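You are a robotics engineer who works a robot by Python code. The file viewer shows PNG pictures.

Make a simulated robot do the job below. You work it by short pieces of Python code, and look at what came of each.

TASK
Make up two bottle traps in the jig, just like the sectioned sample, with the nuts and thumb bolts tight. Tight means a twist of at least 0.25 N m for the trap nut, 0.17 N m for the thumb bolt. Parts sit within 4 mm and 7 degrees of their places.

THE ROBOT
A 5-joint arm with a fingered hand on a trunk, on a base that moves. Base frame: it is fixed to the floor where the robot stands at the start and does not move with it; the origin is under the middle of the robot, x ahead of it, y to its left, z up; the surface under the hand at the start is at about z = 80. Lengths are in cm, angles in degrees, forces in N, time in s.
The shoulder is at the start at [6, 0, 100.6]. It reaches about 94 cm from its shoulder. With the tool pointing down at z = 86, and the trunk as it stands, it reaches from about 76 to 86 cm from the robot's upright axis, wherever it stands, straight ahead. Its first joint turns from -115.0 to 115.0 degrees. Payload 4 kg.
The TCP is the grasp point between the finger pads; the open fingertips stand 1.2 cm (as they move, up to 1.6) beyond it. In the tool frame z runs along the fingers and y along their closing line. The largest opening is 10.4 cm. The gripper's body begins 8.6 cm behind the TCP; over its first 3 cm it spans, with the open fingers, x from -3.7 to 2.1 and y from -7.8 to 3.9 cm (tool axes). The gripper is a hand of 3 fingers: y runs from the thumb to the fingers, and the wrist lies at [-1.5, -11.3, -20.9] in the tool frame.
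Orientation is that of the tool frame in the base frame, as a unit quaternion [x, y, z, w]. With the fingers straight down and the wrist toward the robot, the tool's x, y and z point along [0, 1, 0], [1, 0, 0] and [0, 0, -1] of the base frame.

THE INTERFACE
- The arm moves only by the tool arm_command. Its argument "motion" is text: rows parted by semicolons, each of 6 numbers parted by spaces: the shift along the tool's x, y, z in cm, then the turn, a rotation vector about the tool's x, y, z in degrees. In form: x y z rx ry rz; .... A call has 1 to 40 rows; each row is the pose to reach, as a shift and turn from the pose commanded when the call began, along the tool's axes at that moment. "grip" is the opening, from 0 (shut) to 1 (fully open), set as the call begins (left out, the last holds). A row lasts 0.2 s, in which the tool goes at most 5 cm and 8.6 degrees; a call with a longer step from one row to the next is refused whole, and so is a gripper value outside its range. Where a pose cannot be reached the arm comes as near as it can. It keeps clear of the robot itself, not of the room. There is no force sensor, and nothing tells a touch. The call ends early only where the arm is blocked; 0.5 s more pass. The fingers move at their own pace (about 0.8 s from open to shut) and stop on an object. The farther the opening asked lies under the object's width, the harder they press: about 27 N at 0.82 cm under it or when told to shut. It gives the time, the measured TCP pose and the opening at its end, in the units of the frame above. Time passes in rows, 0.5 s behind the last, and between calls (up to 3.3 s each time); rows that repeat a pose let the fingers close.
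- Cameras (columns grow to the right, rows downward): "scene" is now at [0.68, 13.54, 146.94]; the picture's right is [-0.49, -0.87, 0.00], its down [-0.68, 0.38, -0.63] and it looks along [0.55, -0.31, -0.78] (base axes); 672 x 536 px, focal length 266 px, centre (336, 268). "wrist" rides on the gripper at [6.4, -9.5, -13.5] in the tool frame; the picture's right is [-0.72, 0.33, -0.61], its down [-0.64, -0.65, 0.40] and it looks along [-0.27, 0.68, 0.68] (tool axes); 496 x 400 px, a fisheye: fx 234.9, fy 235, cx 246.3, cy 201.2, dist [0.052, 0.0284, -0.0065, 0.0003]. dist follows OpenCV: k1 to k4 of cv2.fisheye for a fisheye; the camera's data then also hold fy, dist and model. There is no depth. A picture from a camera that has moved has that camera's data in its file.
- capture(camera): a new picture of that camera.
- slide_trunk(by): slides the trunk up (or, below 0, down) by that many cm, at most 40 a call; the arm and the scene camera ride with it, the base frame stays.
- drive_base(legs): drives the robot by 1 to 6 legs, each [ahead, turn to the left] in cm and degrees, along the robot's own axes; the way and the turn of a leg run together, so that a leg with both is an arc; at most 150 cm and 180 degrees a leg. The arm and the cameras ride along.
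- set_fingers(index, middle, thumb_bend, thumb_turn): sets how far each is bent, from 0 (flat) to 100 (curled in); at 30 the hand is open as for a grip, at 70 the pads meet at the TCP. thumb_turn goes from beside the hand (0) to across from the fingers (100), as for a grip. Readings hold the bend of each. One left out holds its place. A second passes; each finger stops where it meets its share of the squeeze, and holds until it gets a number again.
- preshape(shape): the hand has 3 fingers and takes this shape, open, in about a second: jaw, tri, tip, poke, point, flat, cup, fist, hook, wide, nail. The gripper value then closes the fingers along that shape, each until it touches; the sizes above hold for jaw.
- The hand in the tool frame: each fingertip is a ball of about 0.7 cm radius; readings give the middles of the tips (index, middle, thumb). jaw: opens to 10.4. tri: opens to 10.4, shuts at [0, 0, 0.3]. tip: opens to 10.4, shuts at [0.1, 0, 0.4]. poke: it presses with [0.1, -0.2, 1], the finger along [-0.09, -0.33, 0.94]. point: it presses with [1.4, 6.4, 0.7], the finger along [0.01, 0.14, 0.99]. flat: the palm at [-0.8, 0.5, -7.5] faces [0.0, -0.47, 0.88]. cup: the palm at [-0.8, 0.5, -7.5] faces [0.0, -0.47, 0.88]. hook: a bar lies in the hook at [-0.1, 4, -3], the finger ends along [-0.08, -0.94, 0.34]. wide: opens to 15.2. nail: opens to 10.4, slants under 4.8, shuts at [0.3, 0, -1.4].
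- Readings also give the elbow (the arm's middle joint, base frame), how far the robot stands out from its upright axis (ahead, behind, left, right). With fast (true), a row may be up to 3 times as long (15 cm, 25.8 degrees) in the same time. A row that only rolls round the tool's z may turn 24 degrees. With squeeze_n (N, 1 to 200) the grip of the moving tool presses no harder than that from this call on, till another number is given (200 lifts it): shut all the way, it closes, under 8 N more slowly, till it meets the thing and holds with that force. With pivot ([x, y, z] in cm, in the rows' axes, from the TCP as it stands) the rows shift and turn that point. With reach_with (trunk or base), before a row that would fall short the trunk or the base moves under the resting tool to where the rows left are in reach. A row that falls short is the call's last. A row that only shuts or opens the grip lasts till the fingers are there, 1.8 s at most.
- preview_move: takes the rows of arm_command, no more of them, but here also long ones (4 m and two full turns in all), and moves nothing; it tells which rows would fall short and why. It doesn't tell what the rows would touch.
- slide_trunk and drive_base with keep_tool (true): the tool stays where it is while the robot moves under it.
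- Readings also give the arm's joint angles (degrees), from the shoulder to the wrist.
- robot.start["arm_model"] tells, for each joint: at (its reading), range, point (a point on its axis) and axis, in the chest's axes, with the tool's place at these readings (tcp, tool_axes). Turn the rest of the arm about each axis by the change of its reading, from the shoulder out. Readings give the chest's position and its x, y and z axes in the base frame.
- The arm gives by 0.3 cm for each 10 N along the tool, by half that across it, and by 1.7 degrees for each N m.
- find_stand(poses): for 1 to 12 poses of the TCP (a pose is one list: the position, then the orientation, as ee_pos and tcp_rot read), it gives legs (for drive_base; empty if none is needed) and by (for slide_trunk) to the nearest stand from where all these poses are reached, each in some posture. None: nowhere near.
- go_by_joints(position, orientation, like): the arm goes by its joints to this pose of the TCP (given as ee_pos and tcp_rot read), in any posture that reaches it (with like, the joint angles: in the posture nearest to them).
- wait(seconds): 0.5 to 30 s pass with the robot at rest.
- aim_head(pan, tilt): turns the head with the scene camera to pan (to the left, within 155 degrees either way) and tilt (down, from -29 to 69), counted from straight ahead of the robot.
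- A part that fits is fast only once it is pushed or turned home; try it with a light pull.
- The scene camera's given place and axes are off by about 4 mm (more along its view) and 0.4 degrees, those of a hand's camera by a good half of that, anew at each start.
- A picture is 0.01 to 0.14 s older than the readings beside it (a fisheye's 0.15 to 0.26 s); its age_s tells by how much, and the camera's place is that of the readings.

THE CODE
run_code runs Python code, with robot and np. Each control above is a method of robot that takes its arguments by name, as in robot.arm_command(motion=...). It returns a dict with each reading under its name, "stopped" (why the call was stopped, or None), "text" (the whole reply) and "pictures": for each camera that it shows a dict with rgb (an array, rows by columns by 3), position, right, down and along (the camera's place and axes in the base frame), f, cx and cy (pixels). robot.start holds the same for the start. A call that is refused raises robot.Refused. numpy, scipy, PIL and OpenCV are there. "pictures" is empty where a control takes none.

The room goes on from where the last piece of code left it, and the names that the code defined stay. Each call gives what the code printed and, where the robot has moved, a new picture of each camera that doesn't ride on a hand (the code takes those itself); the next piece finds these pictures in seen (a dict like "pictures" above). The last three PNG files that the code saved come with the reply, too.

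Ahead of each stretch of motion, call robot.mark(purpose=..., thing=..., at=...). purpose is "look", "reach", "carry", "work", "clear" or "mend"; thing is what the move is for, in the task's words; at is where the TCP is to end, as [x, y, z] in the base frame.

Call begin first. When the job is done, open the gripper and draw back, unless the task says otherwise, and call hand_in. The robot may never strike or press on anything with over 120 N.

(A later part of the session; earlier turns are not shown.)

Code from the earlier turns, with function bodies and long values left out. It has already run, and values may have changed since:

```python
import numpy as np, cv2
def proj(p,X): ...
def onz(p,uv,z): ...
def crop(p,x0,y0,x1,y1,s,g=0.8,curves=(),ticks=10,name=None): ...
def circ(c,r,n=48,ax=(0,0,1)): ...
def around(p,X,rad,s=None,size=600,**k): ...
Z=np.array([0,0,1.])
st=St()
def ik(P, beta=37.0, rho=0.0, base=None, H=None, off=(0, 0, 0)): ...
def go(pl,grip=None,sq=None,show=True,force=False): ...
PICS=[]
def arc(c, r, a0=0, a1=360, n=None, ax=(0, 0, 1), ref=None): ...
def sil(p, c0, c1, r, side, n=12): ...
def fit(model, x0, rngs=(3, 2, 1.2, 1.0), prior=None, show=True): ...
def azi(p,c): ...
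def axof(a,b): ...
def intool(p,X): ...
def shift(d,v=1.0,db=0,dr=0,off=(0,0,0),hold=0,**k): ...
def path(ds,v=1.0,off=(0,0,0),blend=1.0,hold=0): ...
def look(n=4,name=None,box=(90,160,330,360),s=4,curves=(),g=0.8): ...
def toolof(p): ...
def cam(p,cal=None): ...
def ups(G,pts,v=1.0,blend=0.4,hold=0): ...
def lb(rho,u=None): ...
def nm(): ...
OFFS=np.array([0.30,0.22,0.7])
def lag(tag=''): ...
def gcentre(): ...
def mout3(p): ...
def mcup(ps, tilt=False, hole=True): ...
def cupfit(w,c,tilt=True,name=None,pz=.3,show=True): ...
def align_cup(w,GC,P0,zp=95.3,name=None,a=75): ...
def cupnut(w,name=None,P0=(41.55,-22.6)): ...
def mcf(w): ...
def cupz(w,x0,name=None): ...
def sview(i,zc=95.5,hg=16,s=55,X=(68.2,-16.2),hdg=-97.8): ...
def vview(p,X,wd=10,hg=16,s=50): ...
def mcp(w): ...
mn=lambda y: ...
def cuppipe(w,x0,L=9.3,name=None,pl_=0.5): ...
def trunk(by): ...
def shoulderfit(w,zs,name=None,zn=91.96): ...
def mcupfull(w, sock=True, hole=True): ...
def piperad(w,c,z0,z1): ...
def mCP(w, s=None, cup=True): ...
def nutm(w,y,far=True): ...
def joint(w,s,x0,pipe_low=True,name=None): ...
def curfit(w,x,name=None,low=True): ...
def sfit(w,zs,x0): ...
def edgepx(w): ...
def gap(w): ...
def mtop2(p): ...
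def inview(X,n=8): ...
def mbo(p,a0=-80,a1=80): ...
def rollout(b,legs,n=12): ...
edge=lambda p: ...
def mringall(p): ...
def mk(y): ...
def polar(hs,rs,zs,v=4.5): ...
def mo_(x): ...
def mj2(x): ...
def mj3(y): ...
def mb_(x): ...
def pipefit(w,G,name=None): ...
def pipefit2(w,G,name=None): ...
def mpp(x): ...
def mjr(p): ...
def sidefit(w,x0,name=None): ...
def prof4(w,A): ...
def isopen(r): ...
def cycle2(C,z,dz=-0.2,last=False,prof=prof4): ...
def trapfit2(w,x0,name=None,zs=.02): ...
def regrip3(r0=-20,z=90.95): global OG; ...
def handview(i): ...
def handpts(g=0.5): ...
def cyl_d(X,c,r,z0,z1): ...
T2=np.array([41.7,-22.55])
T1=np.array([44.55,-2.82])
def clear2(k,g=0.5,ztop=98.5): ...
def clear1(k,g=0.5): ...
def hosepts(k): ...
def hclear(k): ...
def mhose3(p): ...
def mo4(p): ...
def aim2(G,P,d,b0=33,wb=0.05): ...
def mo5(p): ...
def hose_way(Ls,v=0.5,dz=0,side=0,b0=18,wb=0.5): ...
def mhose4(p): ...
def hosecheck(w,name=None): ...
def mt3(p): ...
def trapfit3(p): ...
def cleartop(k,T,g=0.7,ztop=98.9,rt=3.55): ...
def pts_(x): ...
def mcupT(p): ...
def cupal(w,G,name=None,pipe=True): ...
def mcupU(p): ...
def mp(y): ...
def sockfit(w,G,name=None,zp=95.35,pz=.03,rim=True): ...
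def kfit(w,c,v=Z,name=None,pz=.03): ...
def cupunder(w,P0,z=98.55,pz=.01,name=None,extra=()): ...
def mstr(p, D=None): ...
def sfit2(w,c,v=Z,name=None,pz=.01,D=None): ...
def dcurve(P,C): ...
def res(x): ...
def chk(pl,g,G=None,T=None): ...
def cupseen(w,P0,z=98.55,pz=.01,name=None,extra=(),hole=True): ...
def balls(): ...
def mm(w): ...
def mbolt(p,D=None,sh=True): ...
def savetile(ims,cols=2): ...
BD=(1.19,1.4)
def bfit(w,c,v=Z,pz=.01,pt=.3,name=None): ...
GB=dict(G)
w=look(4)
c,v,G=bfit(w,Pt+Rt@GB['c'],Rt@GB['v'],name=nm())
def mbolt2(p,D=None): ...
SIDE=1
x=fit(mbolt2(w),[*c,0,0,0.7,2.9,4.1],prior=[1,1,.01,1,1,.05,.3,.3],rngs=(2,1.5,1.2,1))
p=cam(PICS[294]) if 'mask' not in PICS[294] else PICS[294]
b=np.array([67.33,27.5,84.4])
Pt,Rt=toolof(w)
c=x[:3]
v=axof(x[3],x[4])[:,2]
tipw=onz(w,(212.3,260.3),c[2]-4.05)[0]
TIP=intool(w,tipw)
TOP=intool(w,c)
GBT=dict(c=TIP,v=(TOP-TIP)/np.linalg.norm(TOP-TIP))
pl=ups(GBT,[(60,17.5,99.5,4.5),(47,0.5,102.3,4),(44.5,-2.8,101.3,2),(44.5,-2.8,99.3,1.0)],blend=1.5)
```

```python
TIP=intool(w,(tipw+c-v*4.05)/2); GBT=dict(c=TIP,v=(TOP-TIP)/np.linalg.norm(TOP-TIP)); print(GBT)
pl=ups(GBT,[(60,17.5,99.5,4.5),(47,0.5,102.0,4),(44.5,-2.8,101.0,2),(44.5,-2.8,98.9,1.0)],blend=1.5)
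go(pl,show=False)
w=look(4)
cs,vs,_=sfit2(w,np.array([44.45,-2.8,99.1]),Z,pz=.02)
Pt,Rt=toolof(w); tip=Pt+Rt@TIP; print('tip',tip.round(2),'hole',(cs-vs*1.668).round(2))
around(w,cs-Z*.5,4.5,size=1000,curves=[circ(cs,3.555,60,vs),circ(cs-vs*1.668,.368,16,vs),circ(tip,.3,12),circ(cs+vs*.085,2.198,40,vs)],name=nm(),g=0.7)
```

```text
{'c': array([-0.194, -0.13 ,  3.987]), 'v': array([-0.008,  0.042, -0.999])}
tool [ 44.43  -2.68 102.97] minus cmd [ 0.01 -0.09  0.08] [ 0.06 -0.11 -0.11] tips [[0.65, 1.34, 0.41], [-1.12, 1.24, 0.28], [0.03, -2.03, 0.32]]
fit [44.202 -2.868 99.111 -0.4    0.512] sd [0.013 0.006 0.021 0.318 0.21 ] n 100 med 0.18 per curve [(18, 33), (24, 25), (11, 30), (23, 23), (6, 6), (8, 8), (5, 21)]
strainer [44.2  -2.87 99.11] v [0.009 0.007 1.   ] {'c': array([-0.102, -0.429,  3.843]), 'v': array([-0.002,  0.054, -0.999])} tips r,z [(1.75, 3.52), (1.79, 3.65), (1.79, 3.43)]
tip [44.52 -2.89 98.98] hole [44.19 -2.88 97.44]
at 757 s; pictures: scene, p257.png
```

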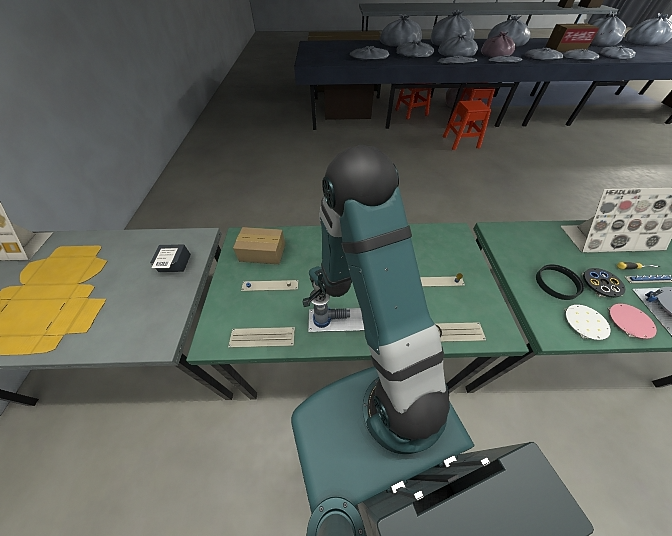

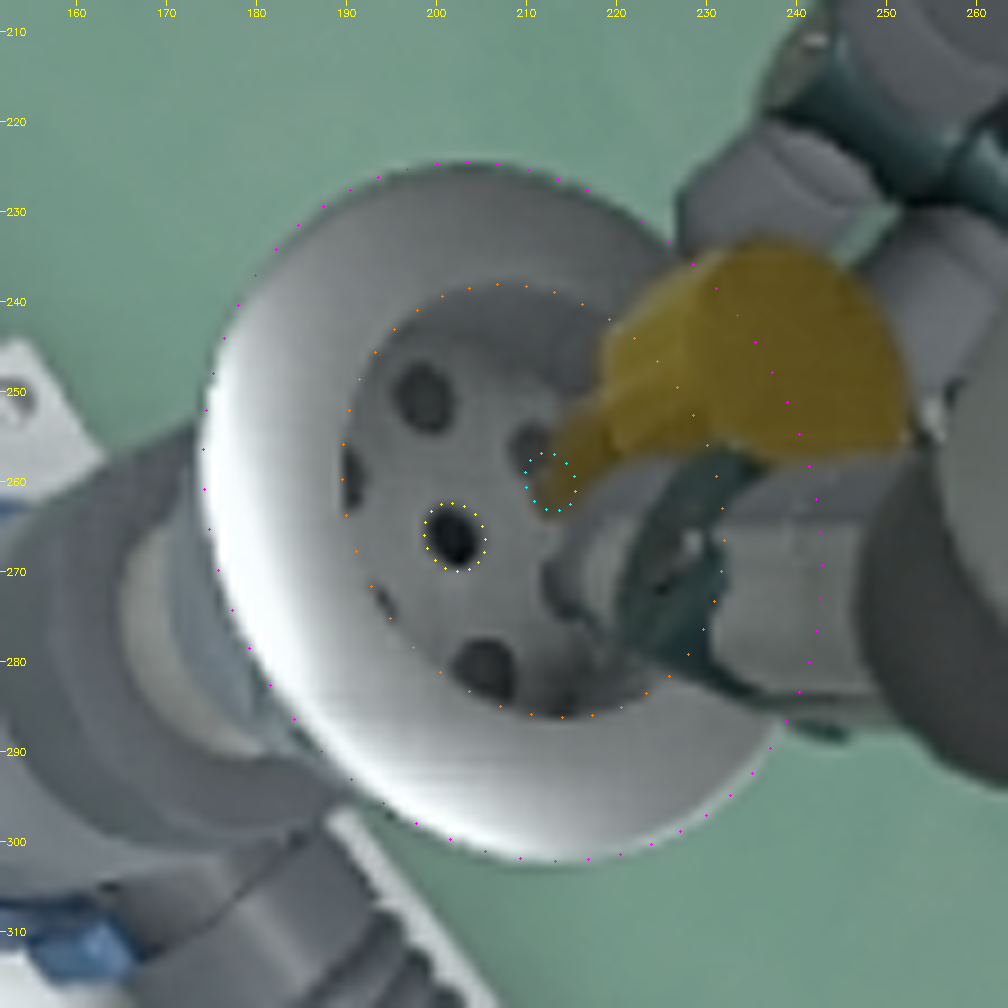

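```python
def tipcheck(name=True,zs=99.08):
    global w,cs,vs,tip,hole
    w=look(4); cs,vs,_=sfit2(w,cs*[1,1,0]+[0,0,zs],Z,pz=.01)
    Pt,Rt=toolof(w); tip=Pt+Rt@TIP; hole=cs-vs*1.668; print('tip',tip.round(2),'hole',hole.round(2),'need',(hole-tip).round(2))
    if name: around(w,cs-Z*.3,3.2,size=1000,curves=[circ(hole,.368,16,vs),circ(tip,.3,12),circ(Pt+Rt@TOP,1.19,24,Rt@GBT['v'])],name=nm(),g=0.7)
go(path([(-0.28,0,-0.5,0.6),(-0.28,0,-1.25,0.5)],blend=0.2),show=False)
tipcheck()
```

```text
tool [ 44.23  -2.57 101.69] minus cmd [0.09 0.02 0.05] [ 0.13 -0.19 -0.15] tips [[0.65, 1.34, 0.41], [-1.1, 1.15, 0.44], [-0.13, -1.99, 0.27]]
fit [44.363 -2.769 99.248 -1.283  0.046] sd [0.02  0.006 0.033 0.201 0.205] n 78 med 0.12 per curve [(15, 33), (25, 25), (10, 30), (13, 23), (0, 6), (6, 8), (4, 21)]
strainer [44.36 -2.77 99.25] v [0.001 0.022 1.   ] {'c': array([-0.213, -0.024,  2.444]), 'v': array([ 0.015,  0.051, -0.999])} tips r,z [(1.51, 2.11), (1.41, 2.05), (2.08, 2.07)]
tip [44.33 -2.77 97.7 ] hole [44.36 -2.81 97.58] need [ 0.04 -0.04 -0.12]
at 758 s; pictures: scene, p258.png
```

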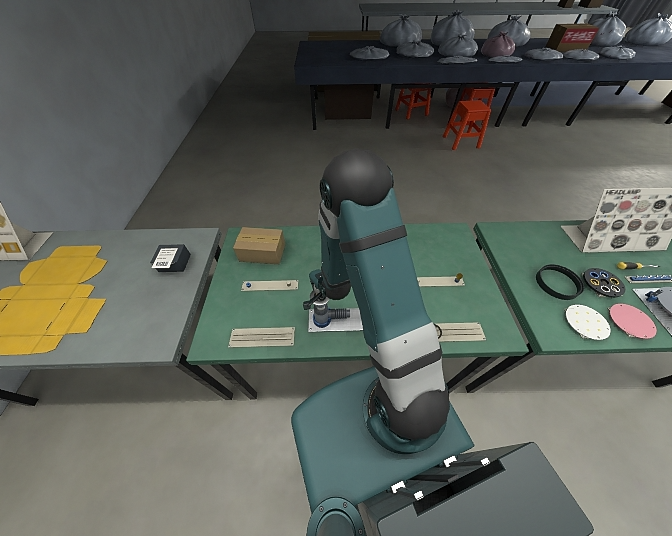

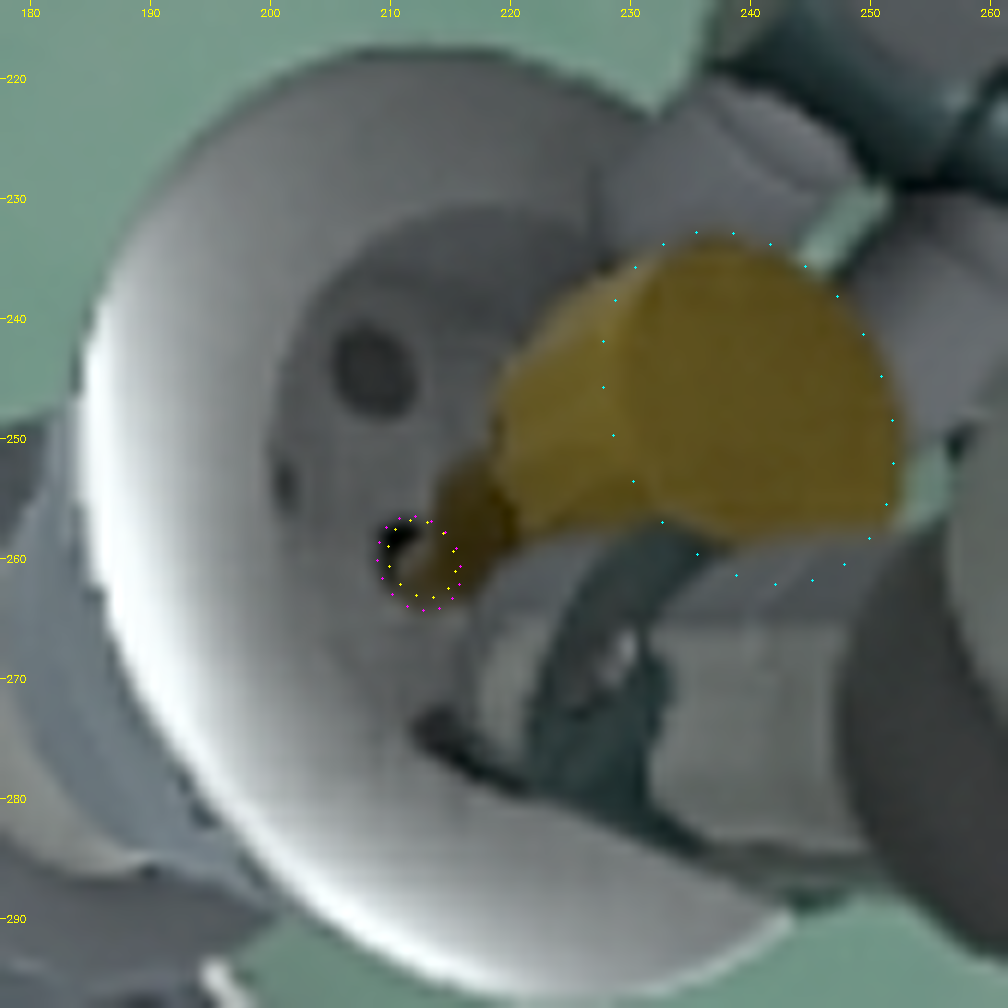

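```python
wprev=cam(PICS[-2]) if 'mask' not in PICS[-2] else PICS[-2]
w8=look(8)
savetile([crop(wprev,196,240,232,276,16,g=0.6),crop(w8,196,240,232,276,16,g=0.5)])
print(proj(w,tip),proj(w,hole))
lag()
```

```text
tool [ 44.23  -2.57 101.69] minus cmd [0.09 0.02 0.05] [ 0.13 -0.19 -0.15] tips [[0.65, 1.34, 0.41], [-1.1, 1.15, 0.44], [-0.13, -1.99, 0.27]]
[[212.677 260.074]] [[212.462 260.461]]
 dq [-0.05  0.02 -0.06 -0.17  0.19] dP [0.06 0.05 0.1 ] tips [0.65, 1.34, 0.41] [-0.13, -1.99, 0.27] w 1.55
at 758 s; pictures: p259.png
```

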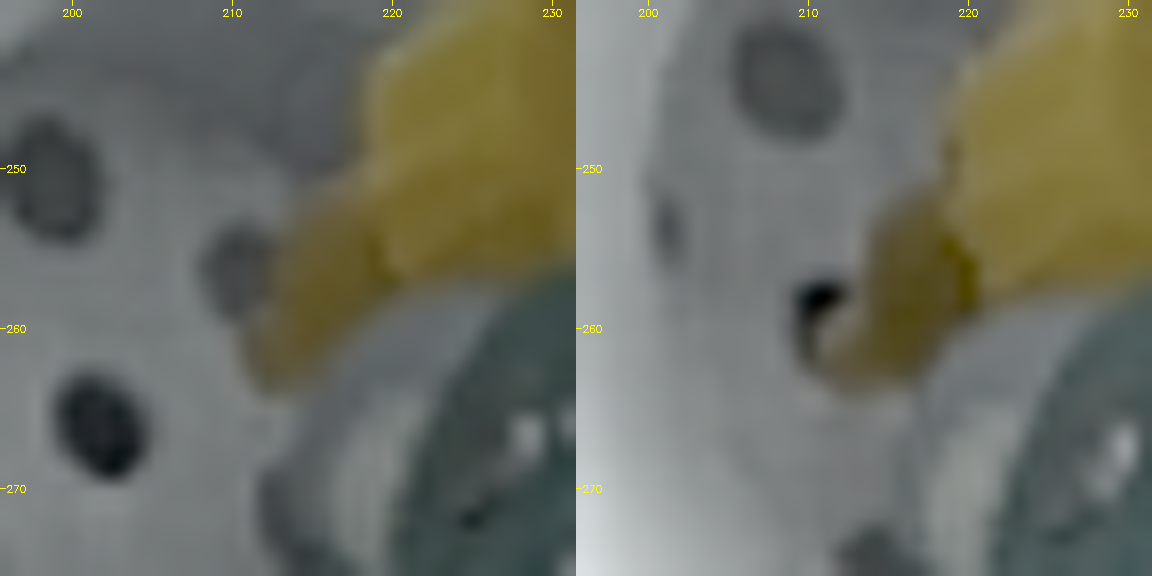

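```python
for h in (0,0.15,0.3):
    a=onz(w8,(213.3,261.2),97.5+h)[0]; b=onz(w8,(212.1,260.4),97.5)[0]; print(h,(b-a).round(2))
a=onz(w8,(213.3,261.2),97.65)[0]; d=(b-a)*[1,1,0]
go(shift(d+[0,0,0.05],v=0.2),show=False)
w8=look(8); lag()
savetile([crop(w8,196,240,232,276,16,g=0.5),crop(w8,180,210,270,300,6.4,g=0.7)])
```

```text
0 [-0.04  0.13  0.  ]
0.15 [ 0.06  0.1  -0.15]
0.3 [ 0.16  0.06 -0.3 ]
tool [ 44.2   -2.47 101.79] minus cmd [0.01 0.03 0.1 ] [ 0.18 -0.04 -0.19] tips [[0.65, 1.34, 0.41], [-1.1, 1.15, 0.44], [-0.13, -1.99, 0.27]]
 dq [-0.05 -0.02  0.06 -0.15  0.29] dP [-0.1   0.09  0.11] tips [0.65, 1.34, 0.41] [-0.13, -1.99, 0.27] w 1.55
at 759 s; pictures: scene, p260.png
```

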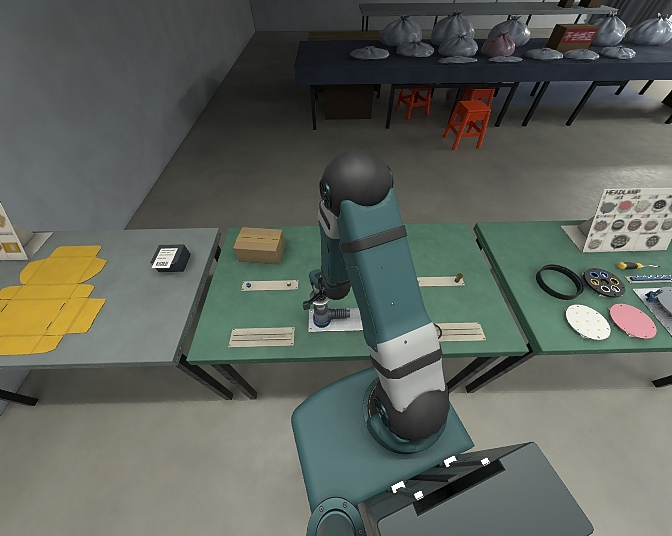

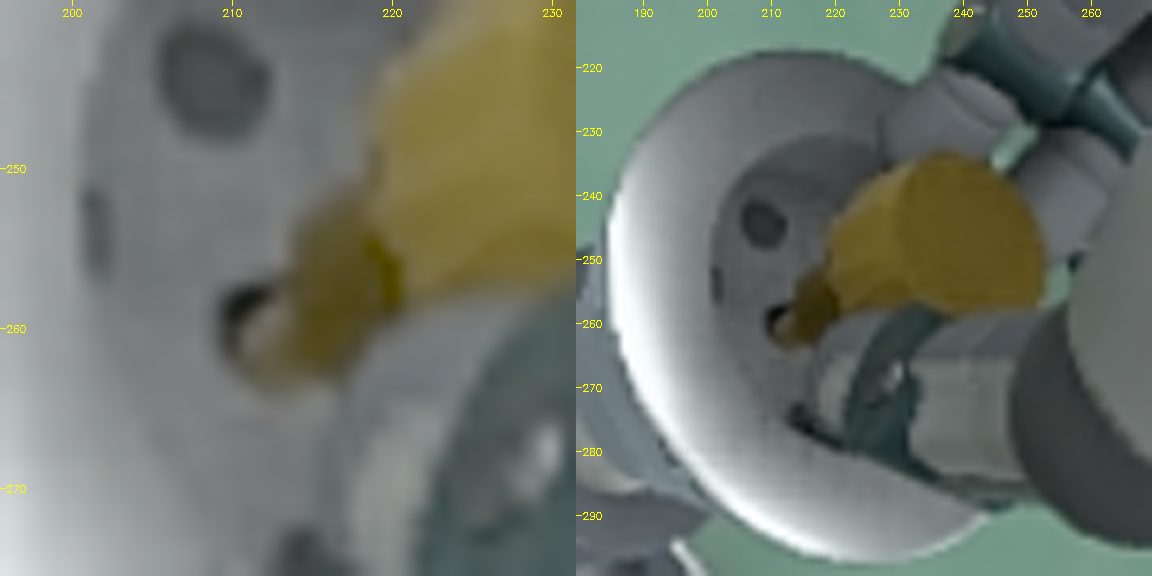

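```python
go(path([(0.04,0.08,0,0.2),(0.04,0.08,-0.6,0.25)],blend=0.0),show=False)
w8=look(8); lag()
savetile([crop(w8,196,240,232,276,16,g=0.5),crop(w8,180,210,270,300,6.4,g=0.7)])
```

```text
tool [ 44.26  -2.43 101.22] minus cmd [ 0.03 -0.02  0.13] [ 0.21 -0.09 -0.26] tips [[0.65, 1.34, 0.41], [-1.1, 1.15, 0.44], [-0.13, -1.99, 0.27]]
 dq [ 0.04 -0.12  0.13 -0.11  0.29] dP [0.01 0.   0.15] tips [0.65, 1.34, 0.41] [-0.13, -1.99, 0.27] w 1.56
at 760 s; pictures: scene, p261.png
```

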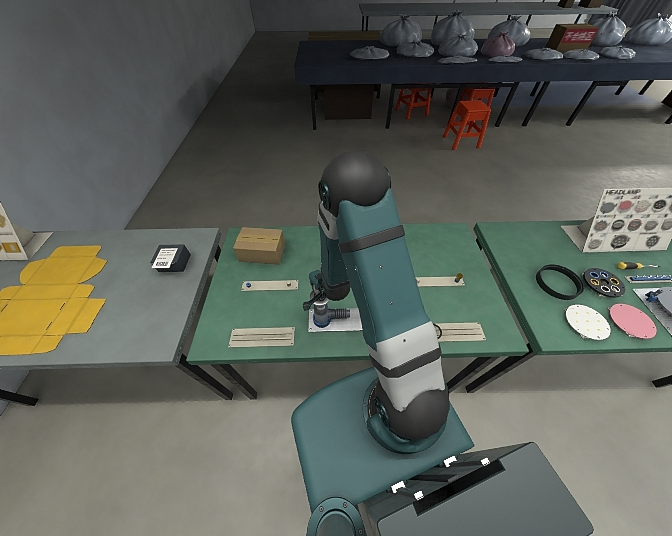

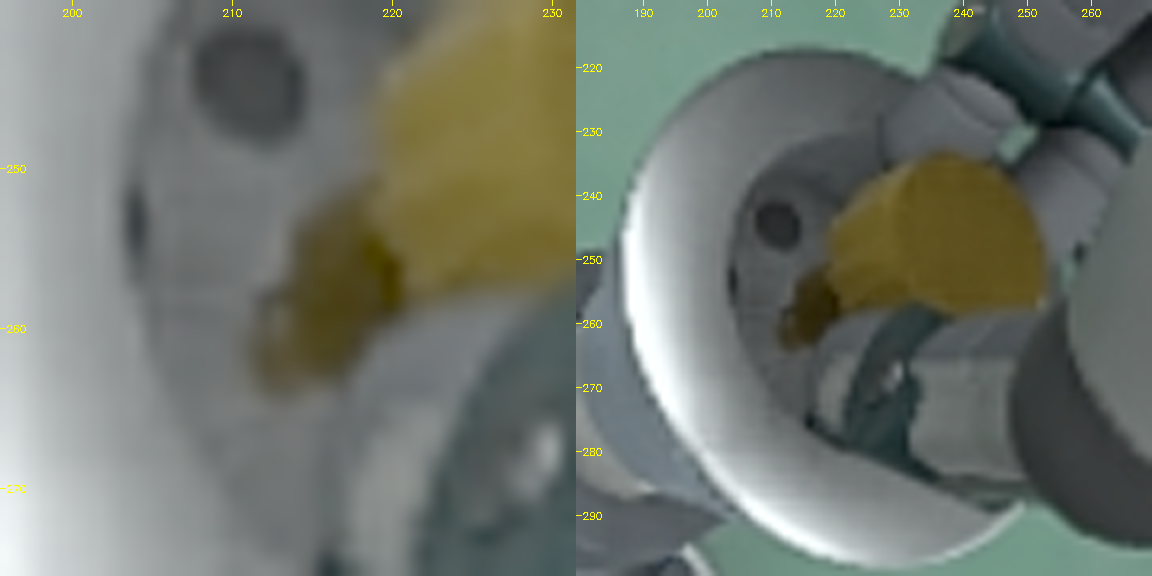

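```python
go(shift((0,0,-0.4),v=0.2),show=False)
w8=look(8); lag()
savetile([crop(w8,196,240,232,276,16,g=0.5),crop(w8,180,210,270,300,6.4,g=0.7)])
```

```text
tool [ 44.18  -2.36 101.14] minus cmd [-0.05  0.05  0.45] [ 0.29 -0.27 -0.22] tips [[0.56, 1.2, 0.43], [-1.04, 1.23, 0.3], [-0.13, -1.99, 0.27]]
 dq [ 0.04 -0.82  0.35  0.16  0.39] dP [-0.17  0.    0.45] tips [0.56, 1.2, 0.43] [-0.13, -1.99, 0.27] w 1.55
at 761 s; pictures: scene, p262.png
```

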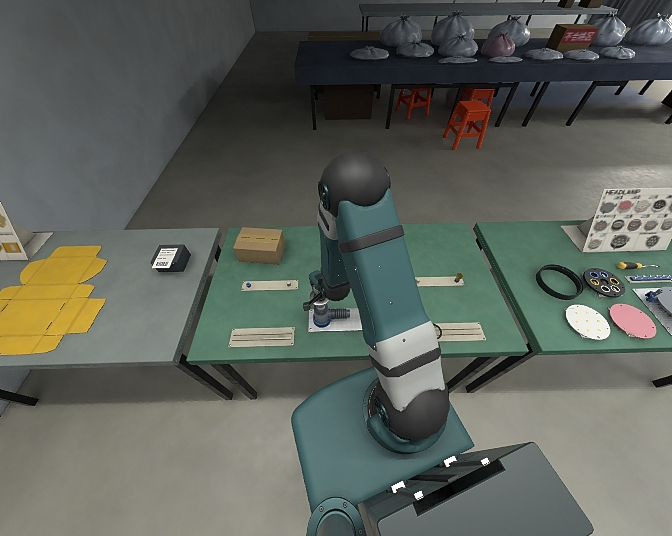

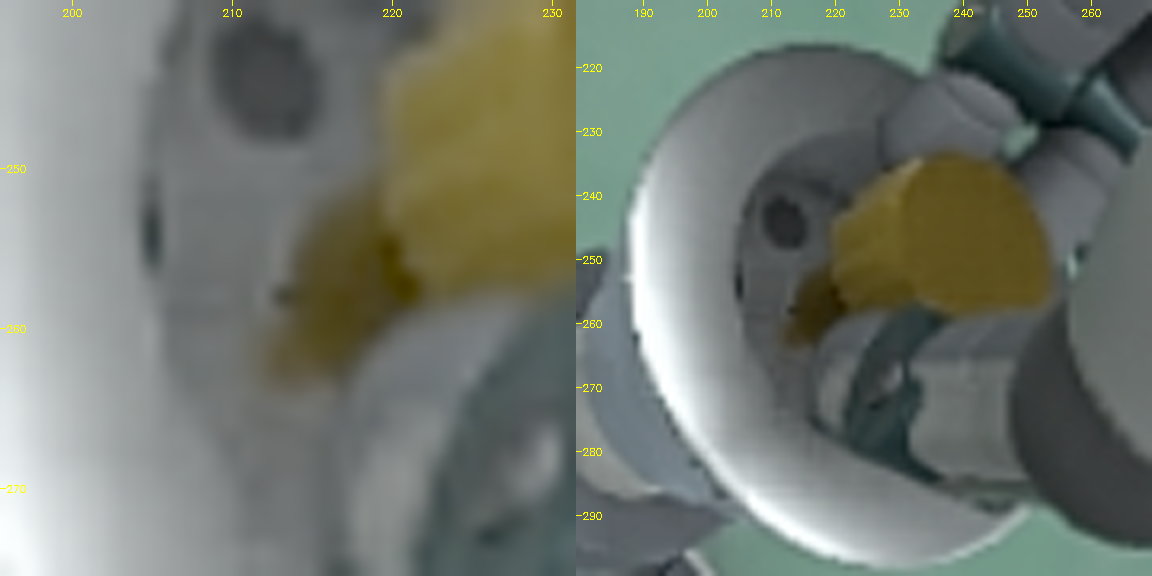

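```python
def gp(i):
    p=PICS[i] if 'mask' in PICS[i] else cam(PICS[i]); return p
N=len(PICS)
for i in range(309,N):
    p=gp(i); print(i,p['position'].round(1),p['rgb'].shape)
```

```text
309 [ 32.2   0.8 112.7] (400, 496, 3)
310 [ 32.2   0.8 112.7] (400, 496, 3)
311 [ 54.5  28.2 101.6] (400, 496, 3)
312 [55.5 28.4 98.3] (400, 496, 3)
313 [55.6 28.2 98.3] (400, 496, 3)
314 [ 55.5  28.2 109.5] (400, 496, 3)
315 [ 32.8   1.5 116.5] (400, 496, 3)
316 [ 32.6   1.6 115.2] (400, 496, 3)
317 [ 32.6   1.6 115.2] (400, 496, 3)
318 [ 32.6   1.6 115.4] (400, 496, 3)
319 [ 32.7   1.7 114.8] (400, 496, 3)
320 [ 32.5   1.7 114.7] (400, 496, 3)
at 761 s; pictures: none, as the robot has not moved
```

```python
views=[gp(i) for i in (269,294,311,312,313)]
def mv(x):
    r,h,rs,hs,rh,hh=x[:6]; L=[]
    for n,p in enumerate(views):
        c=np.array([x[6+2*n],x[7+2*n],x[16+n]]); az=azi(p,c); v=Z
        L+=[(p,arc(c,r,az-60,az+85,ax=v,n=12),'rgb',0),(p,arc(c,r,az+110,az+230,ax=v,n=8),'rgb',0),
            (p,arc(c-v*hs,rs,az+110,az+(250 if n<4 else 200),ax=v,n=10),'rgb',0),(p,arc(c-v*hh,rh,az+100,az+(250 if n in(1,2,3) else 200),ax=v,n=10),'rgb',0)]
        if n<2: L+=[(p,sil(p,c-v*2.0,c-v*2.6,rs,s,4),'rgb',0) for s in (1,-1)]+[(p,sil(p,c-v*3.1,c-v*3.9,rh,s,4),'rgb',0) for s in (1,-1)]
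    return L
x0=[1.19,1.35,.7,2.9,1.0,4.1, 67.3,27.5,67.3,27.5,67.3,27.54,67.33,27.34,67.39,27.34]+[84.3,84.45,84.35,84.35,84.35]
xx=fit(mv,x0,prior=[.05,.01,.1,.3,.1,.3]+[.3]*10+[.1]*5,rngs=(2,1.5,1.2,1))
L=mv(xx)
savetile([around(p,np.array([67.3,27.4,82.5]),3.2,size=500,curves=[k[1][0] for k in L if k[0] is p],g=0.7) for p in views[:2]+views[3:]])
```

```text
fit [ 1.165  1.35   0.681  3.061  0.996  4.36  67.568 27.498 67.386 27.702 67.391 27.51  67.233 27.318 67.225 27.359 84.366 84.428 84.239 84.454 84.547] sd [0.005 0.005 0.006 0.013 0.006 0.016 0.088 0.025 0.042 0.067 0.046 0.007 0.041 0.007 0.04  0.006 0.048 0.042 0.066 0.05  0.049] n 245 med 0.11 per curve [(12, 12), (7, 8), (10, 10), (10, 10), (4, 4), (4, 4), (4, 4), (3, 4), (12, 12), (8, 8), (8, 10), (10, 10), (4, 4), (3, 4), (4, 4), (4, 4), (12, 12), (7, 8), (10, 10), (10, 10), (12, 12), (7, 8), (10, 10), (10, 10), (11, 12), (8, 8), (10, 10), (10, 10)]
at 761 s; pictures: p263.png
```

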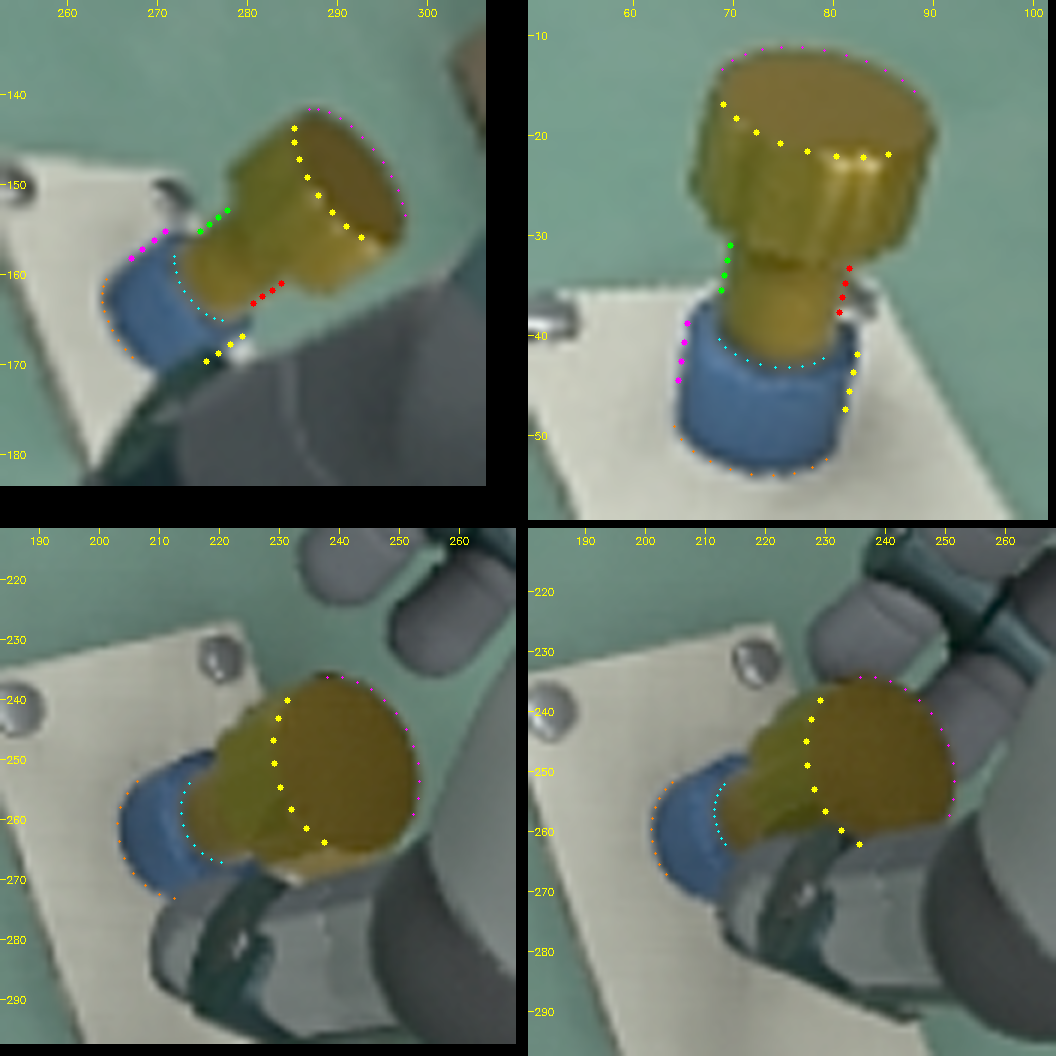

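```python
a=onz(w8,(214.0,261.2),97.45)[0]; b=onz(w8,(215.6,260.3),97.45)[0]; d=b-a; print(d.round(2))
go(path([(0,0,0.5,0.3),(d[0]+0.03,d[1]+0.01,0.5,0.2)],blend=0.0),show=False)
w8=look(8); lag()
savetile([crop(w8,196,240,232,276,16,g=0.5),crop(w8,180,210,270,300,6.4,g=0.7)])
```

```text
[ 0.19 -0.06  0.  ]
tool [ 44.43  -2.45 101.25] minus cmd [-0.03  0.01  0.07] [ 0.16 -0.08 -0.18] tips [[0.56, 1.2, 0.43], [-1.1, 1.26, 0.33], [-0.13, -1.99, 0.27]]
 dq [ 0.02  0.03  0.08 -0.22  0.29] dP [-0.05  0.02  0.08] tips [0.56, 1.2, 0.43] [-0.13, -1.99, 0.27] w 1.53
at 762 s; pictures: scene, p264.png
```

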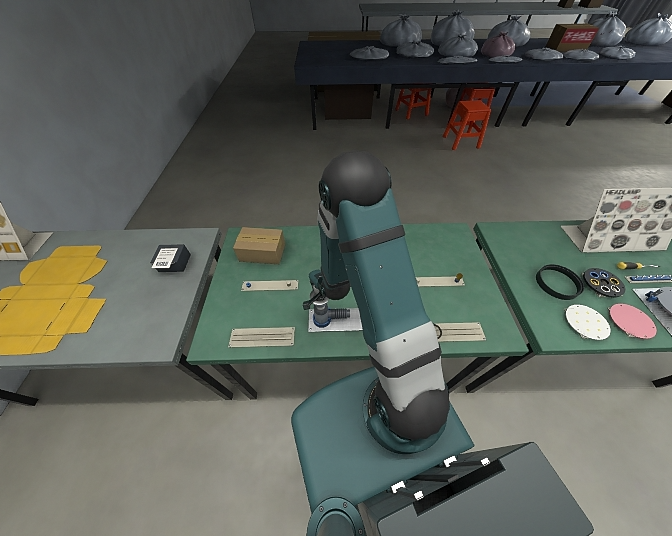

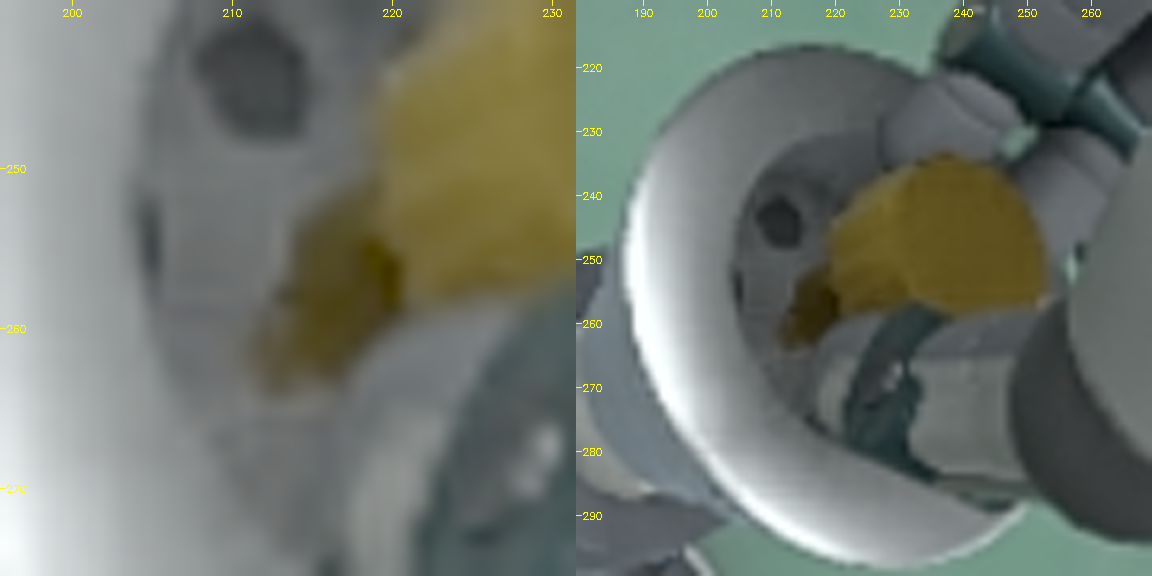

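```python
import cv2
def flow(pa,pb,box):
    x0,y0,x1,y1=box
    g=lambda p: cv2.cvtColor(np.asarray(p['rgb'],np.float32),cv2.COLOR_RGB2GRAY)
    A=g(pa); B=g(pb); M=np.array([[1,0,x0],[0,1,y0]],np.float32)
    cc,M=cv2.findTransformECC(A[y0:y1,x0:x1].copy(),B,M,cv2.MOTION_TRANSLATION,(3,100,1e-5),None,1)
    return np.array([M[0,2]-x0,M[1,2]-y0]).round(2),round(cc,3)
crop(w8,100,130,330,360,4,name=nm(),g=0.7)
for i in (316,318,319,320):
    pa=gp(i)
    print(i,'dot',flow(pa,w8,(204,238,217,251)),'rim',flow(pa,w8,(186,214,226,236)),'jig',flow(pa,w8,(130,240,160,275)),'holder plate',flow(pa,w8,(175,150,225,200)),'cam',(w8['position']-pa['position']).round(2))
```

```text
316 dot (array([ 3.12, -0.09], dtype=float32), 0.947) rim (array([ 3.34, -0.61], dtype=float32), 0.991) jig (array([1.26, 0.26], dtype=float32), 0.993) holder plate (array([ 1.44, -0.56], dtype=float32), 0.989) cam [ 0.23  0.11 -0.41]
318 dot (array([ 3.02, -0.  ], dtype=float32), 0.941) rim (array([ 2.89, -0.59], dtype=float32), 0.99) jig (array([1.22, 0.18], dtype=float32), 0.994) holder plate (array([ 1.37, -0.59], dtype=float32), 0.99) cam [ 0.22  0.03 -0.55]
319 dot (array([ 0.58, -0.12], dtype=float32), 0.974) rim (array([ 0.31, -0.37], dtype=float32), 0.994) jig (array([ 0.03, -0.13], dtype=float32), 0.997) holder plate (array([ 0.26, -0.35], dtype=float32), 0.992) cam [0.17 0.01 0.03]
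320 dot (array([-0.35,  0.13], dtype=float32), 0.981) rim (array([-0.39,  0.19], dtype=float32), 0.996) jig (array([-0.11, -0.2 ], dtype=float32), 0.996) holder plate (array([ 0.02, -0.16], dtype=float32), 0.996) cam [ 0.3  -0.04  0.15]
at 762 s; pictures: p265.png
```

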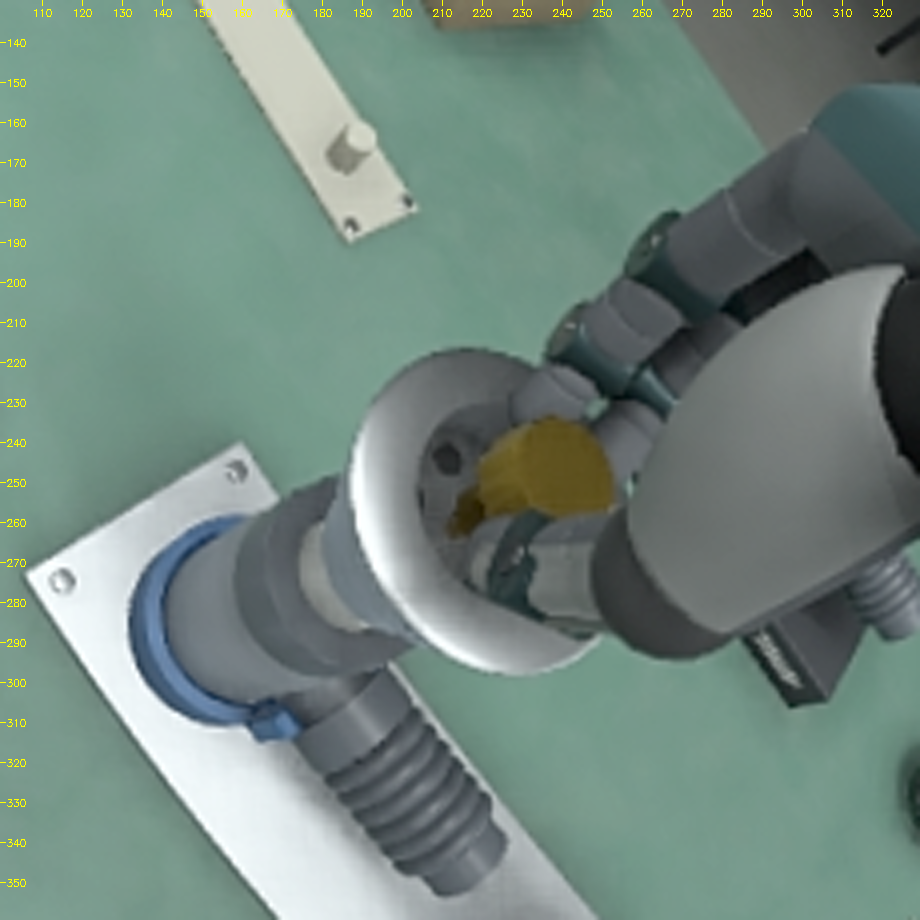

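```python
wref=w8
def peek(ref=None):
    global w8
    w8=look(8); lag()
    if ref is not None: print('dot',flow(ref,w8,(204,238,217,251)),'rim',flow(ref,w8,(186,214,226,236)),'jig',flow(ref,w8,(130,240,160,275)))
    savetile([crop(w8,196,240,232,276,16,g=0.5),crop(w8,180,210,270,300,6.4,g=0.7)])
go(shift((0.17,-0.04,0.03),v=0.2),show=False); peek(wref)
```

```text
tool [ 44.68  -2.45 101.3 ] minus cmd [0.06 0.05 0.08] [ 0.13 -0.11 -0.12] tips [[0.56, 1.2, 0.43], [-1.1, 1.26, 0.33], [-0.13, -1.99, 0.27]]
 dq [ 0.02  0.02 -0.06 -0.17  0.19] dP [0.04 0.02 0.13] tips [0.56, 1.2, 0.43] [-0.13, -1.99, 0.27] w 1.52
dot (array([-3.01,  1.82], dtype=float32), 0.969) rim (array([-2.49,  1.83], dtype=float32), 0.989) jig (array([-1.75,  1.14], dtype=float32), 0.993)
at 763 s; pictures: scene, p266.png
```

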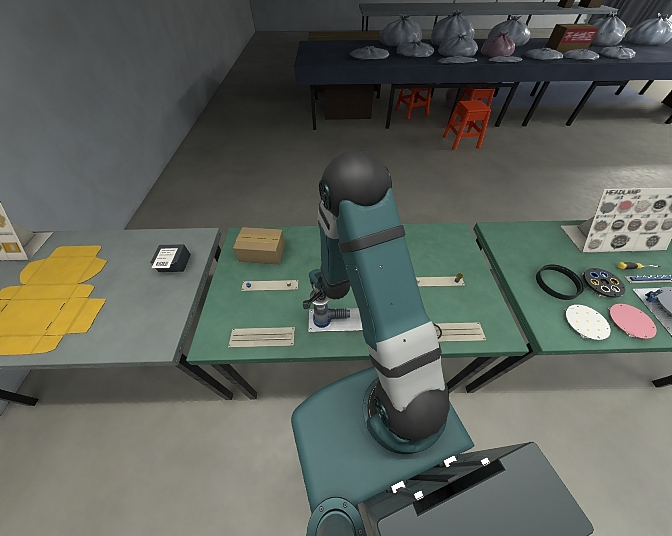

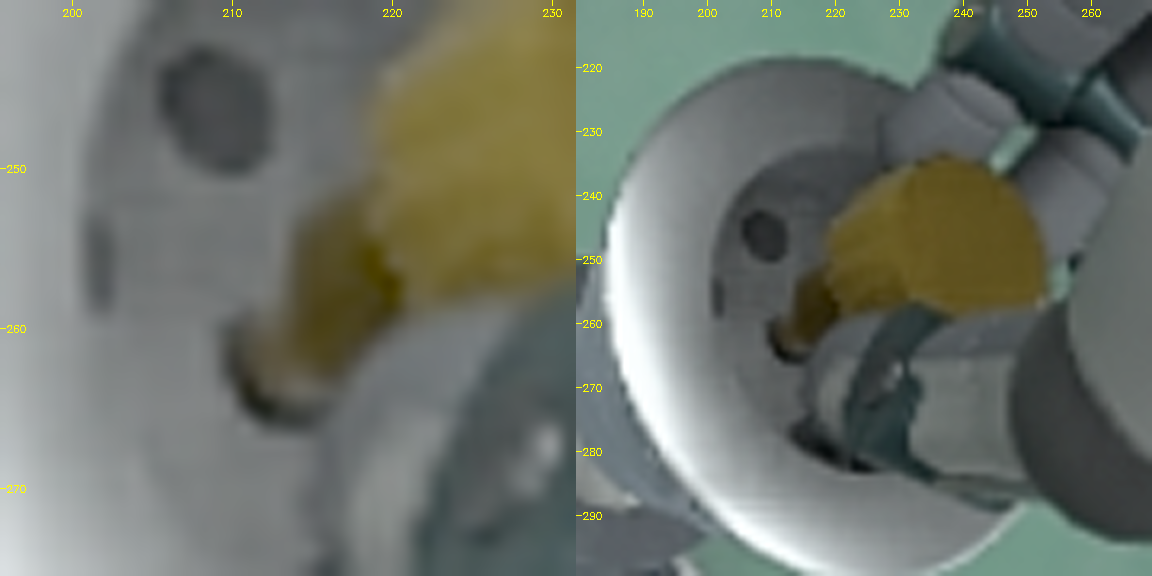

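```python
a=onz(w8,(213.3,261.2),97.57)[0]; b=onz(w8,(212.3,262.5),97.45)[0]; d=(b-a)*[1,1,0]; print(d.round(2))
wref=w8
go(path([(d[0],d[1],-0.03,0.2),(d[0],d[1],-0.4,0.2)],blend=0),show=False); peek(wref)
```

```text
[-0.09 -0.04 -0.  ]
tool [ 44.55  -2.44 100.81] minus cmd [ 0.01  0.1  -0.  ] [ 0.17 -0.14 -0.1 ] tips [[0.71, 1.2, 0.41], [-1.1, 1.26, 0.33], [0.04, -2.0, 0.34]]
 dq [-0.    0.18  0.01 -0.3   0.19] dP [ 0.05  0.06 -0.04] tips [0.71, 1.2, 0.41] [0.04, -2.0, 0.34] w 1.42
dot (array([ 2.53, -2.12], dtype=float32), 0.898) rim (array([ 2.02, -2.71], dtype=float32), 0.991) jig (array([ 0.65, -1.32], dtype=float32), 0.993)
at 764 s; pictures: scene, p267.png
```

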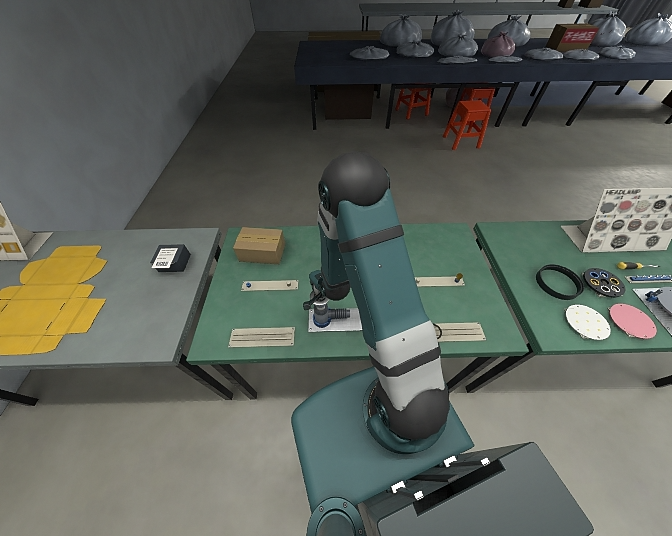

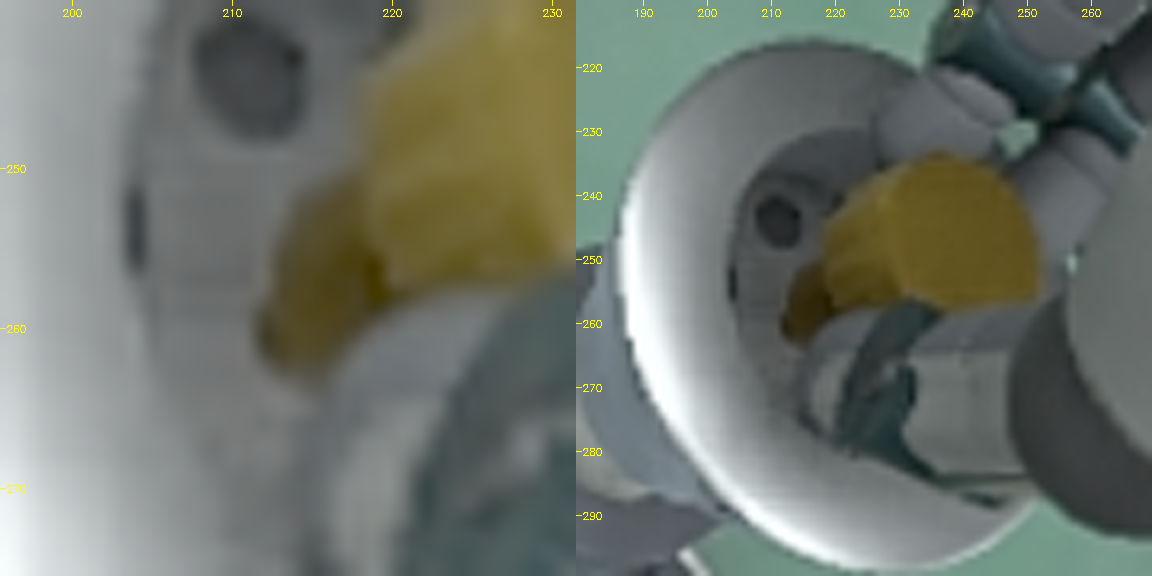

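```python
wref=w8
go(shift((0,0,-0.5),v=0.25),show=False); peek(wref)
```

```text
tool [ 44.6   -2.55 100.34] minus cmd [ 0.06 -0.    0.02] [ 0.07 -0.14 -0.1 ] tips [[0.71, 1.2, 0.41], [-1.1, 1.26, 0.33], [0.04, -2.0, 0.34]]
 dq [ 0.1   0.11 -0.07 -0.24  0.09] dP [ 0.03 -0.02  0.12] tips [0.71, 1.2, 0.41] [0.04, -2.0, 0.34] w 1.41
dot (array([ 1.46, -1.74], dtype=float32), 0.959) rim (array([ 1.68, -2.53], dtype=float32), 0.987) jig (array([ 0.76, -0.95], dtype=float32), 0.995)
at 765 s; pictures: scene, p268.png
```

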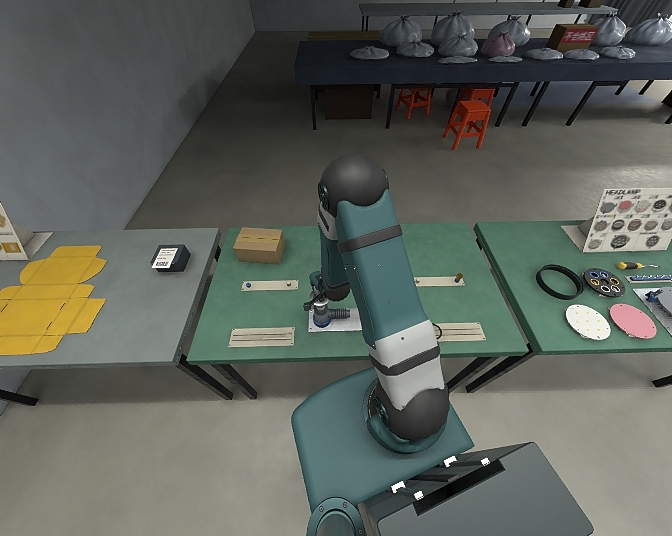

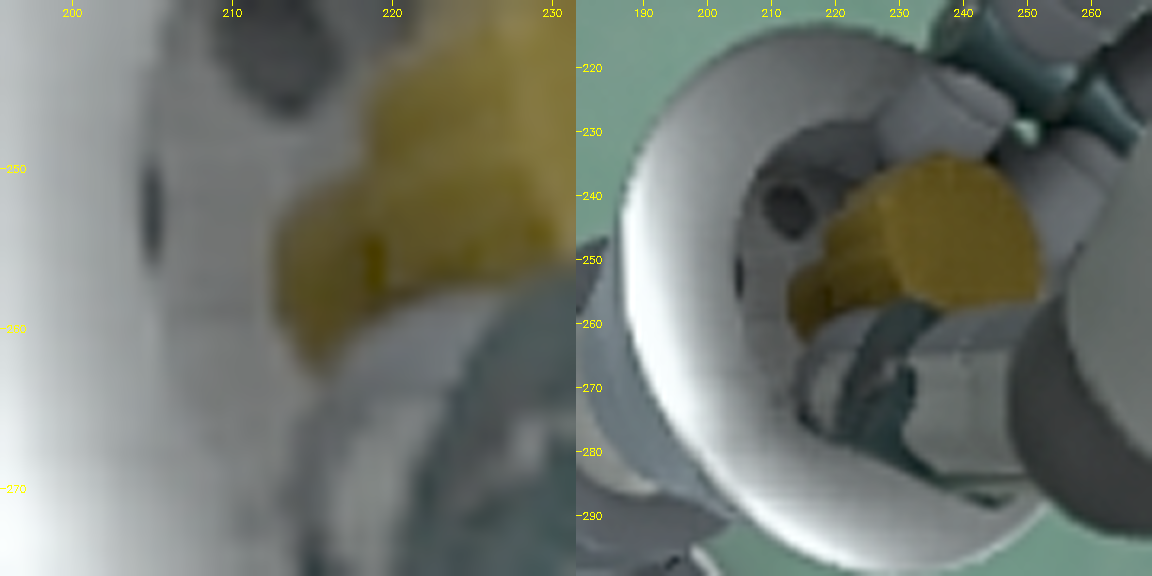

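```python
wref=w8
go(shift((0,0,-0.2),v=0.2),show=False); peek(wref)
cs,vs,_=sfit2(w8,np.array([44.45,-2.8,99.1]),Z,pz=.01)
Pt,Rt=toolof(w8); c,v,G=bfit(w8,Pt+Rt@(TOP+[0.14,-0.2,-0.25]),Z,name=nm())
```

```text
tool [ 44.49  -2.48 100.3 ] minus cmd [-0.04  0.06  0.19] [ 0.08 -0.17 -0.14] tips [[0.71, 1.2, 0.41], [-1.1, 1.26, 0.33], [0.04, -2.0, 0.34]]
 dq [-0.   -0.2   0.06 -0.07  0.09] dP [-0.17  0.09  0.26] tips [0.71, 1.2, 0.41] [0.04, -2.0, 0.34] w 1.42
dot (array([ 0.23, -0.27], dtype=float32), 0.993) rim (array([ 0.09, -0.15], dtype=float32), 0.998) jig (array([ 0.31, -0.27], dtype=float32), 0.995)
fit [44.183 -2.611 99.102  0.42  -1.853] sd [0.011 0.006 0.008 0.424 0.248] n 65 med 0.15 per curve [(14, 33), (24, 25), (8, 30), (13, 23), (0, 6), (0, 8), (1, 21)]
strainer [44.18 -2.61 99.1 ] v [-0.032 -0.007  0.999] {'c': array([-0.046, -0.385,  1.185]), 'v': array([-0.007,  0.012, -1.   ])} tips r,z [(1.75, 0.79), (1.94, 0.88), (1.63, 0.83)]
fit [ 44.368  -2.668 100.608  -0.029  -0.023] sd [0.011 0.01  0.007 0.197 0.194] n 27 med 0.13 per curve [(10, 14), (3, 10), (5, 5), (0, 5), (4, 4), (0, 4)]
bolt [ 44.37  -2.67 100.61] v [-0.  0.  1.] {'c': array([-0.154, -0.15 , -0.311]), 'v': array([-0.006,  0.045, -0.999])} tips r,z [(1.63, -0.67), (1.72, -0.57), (1.83, -0.73)]
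at 766 s; pictures: scene, p269.png, p270.png
```

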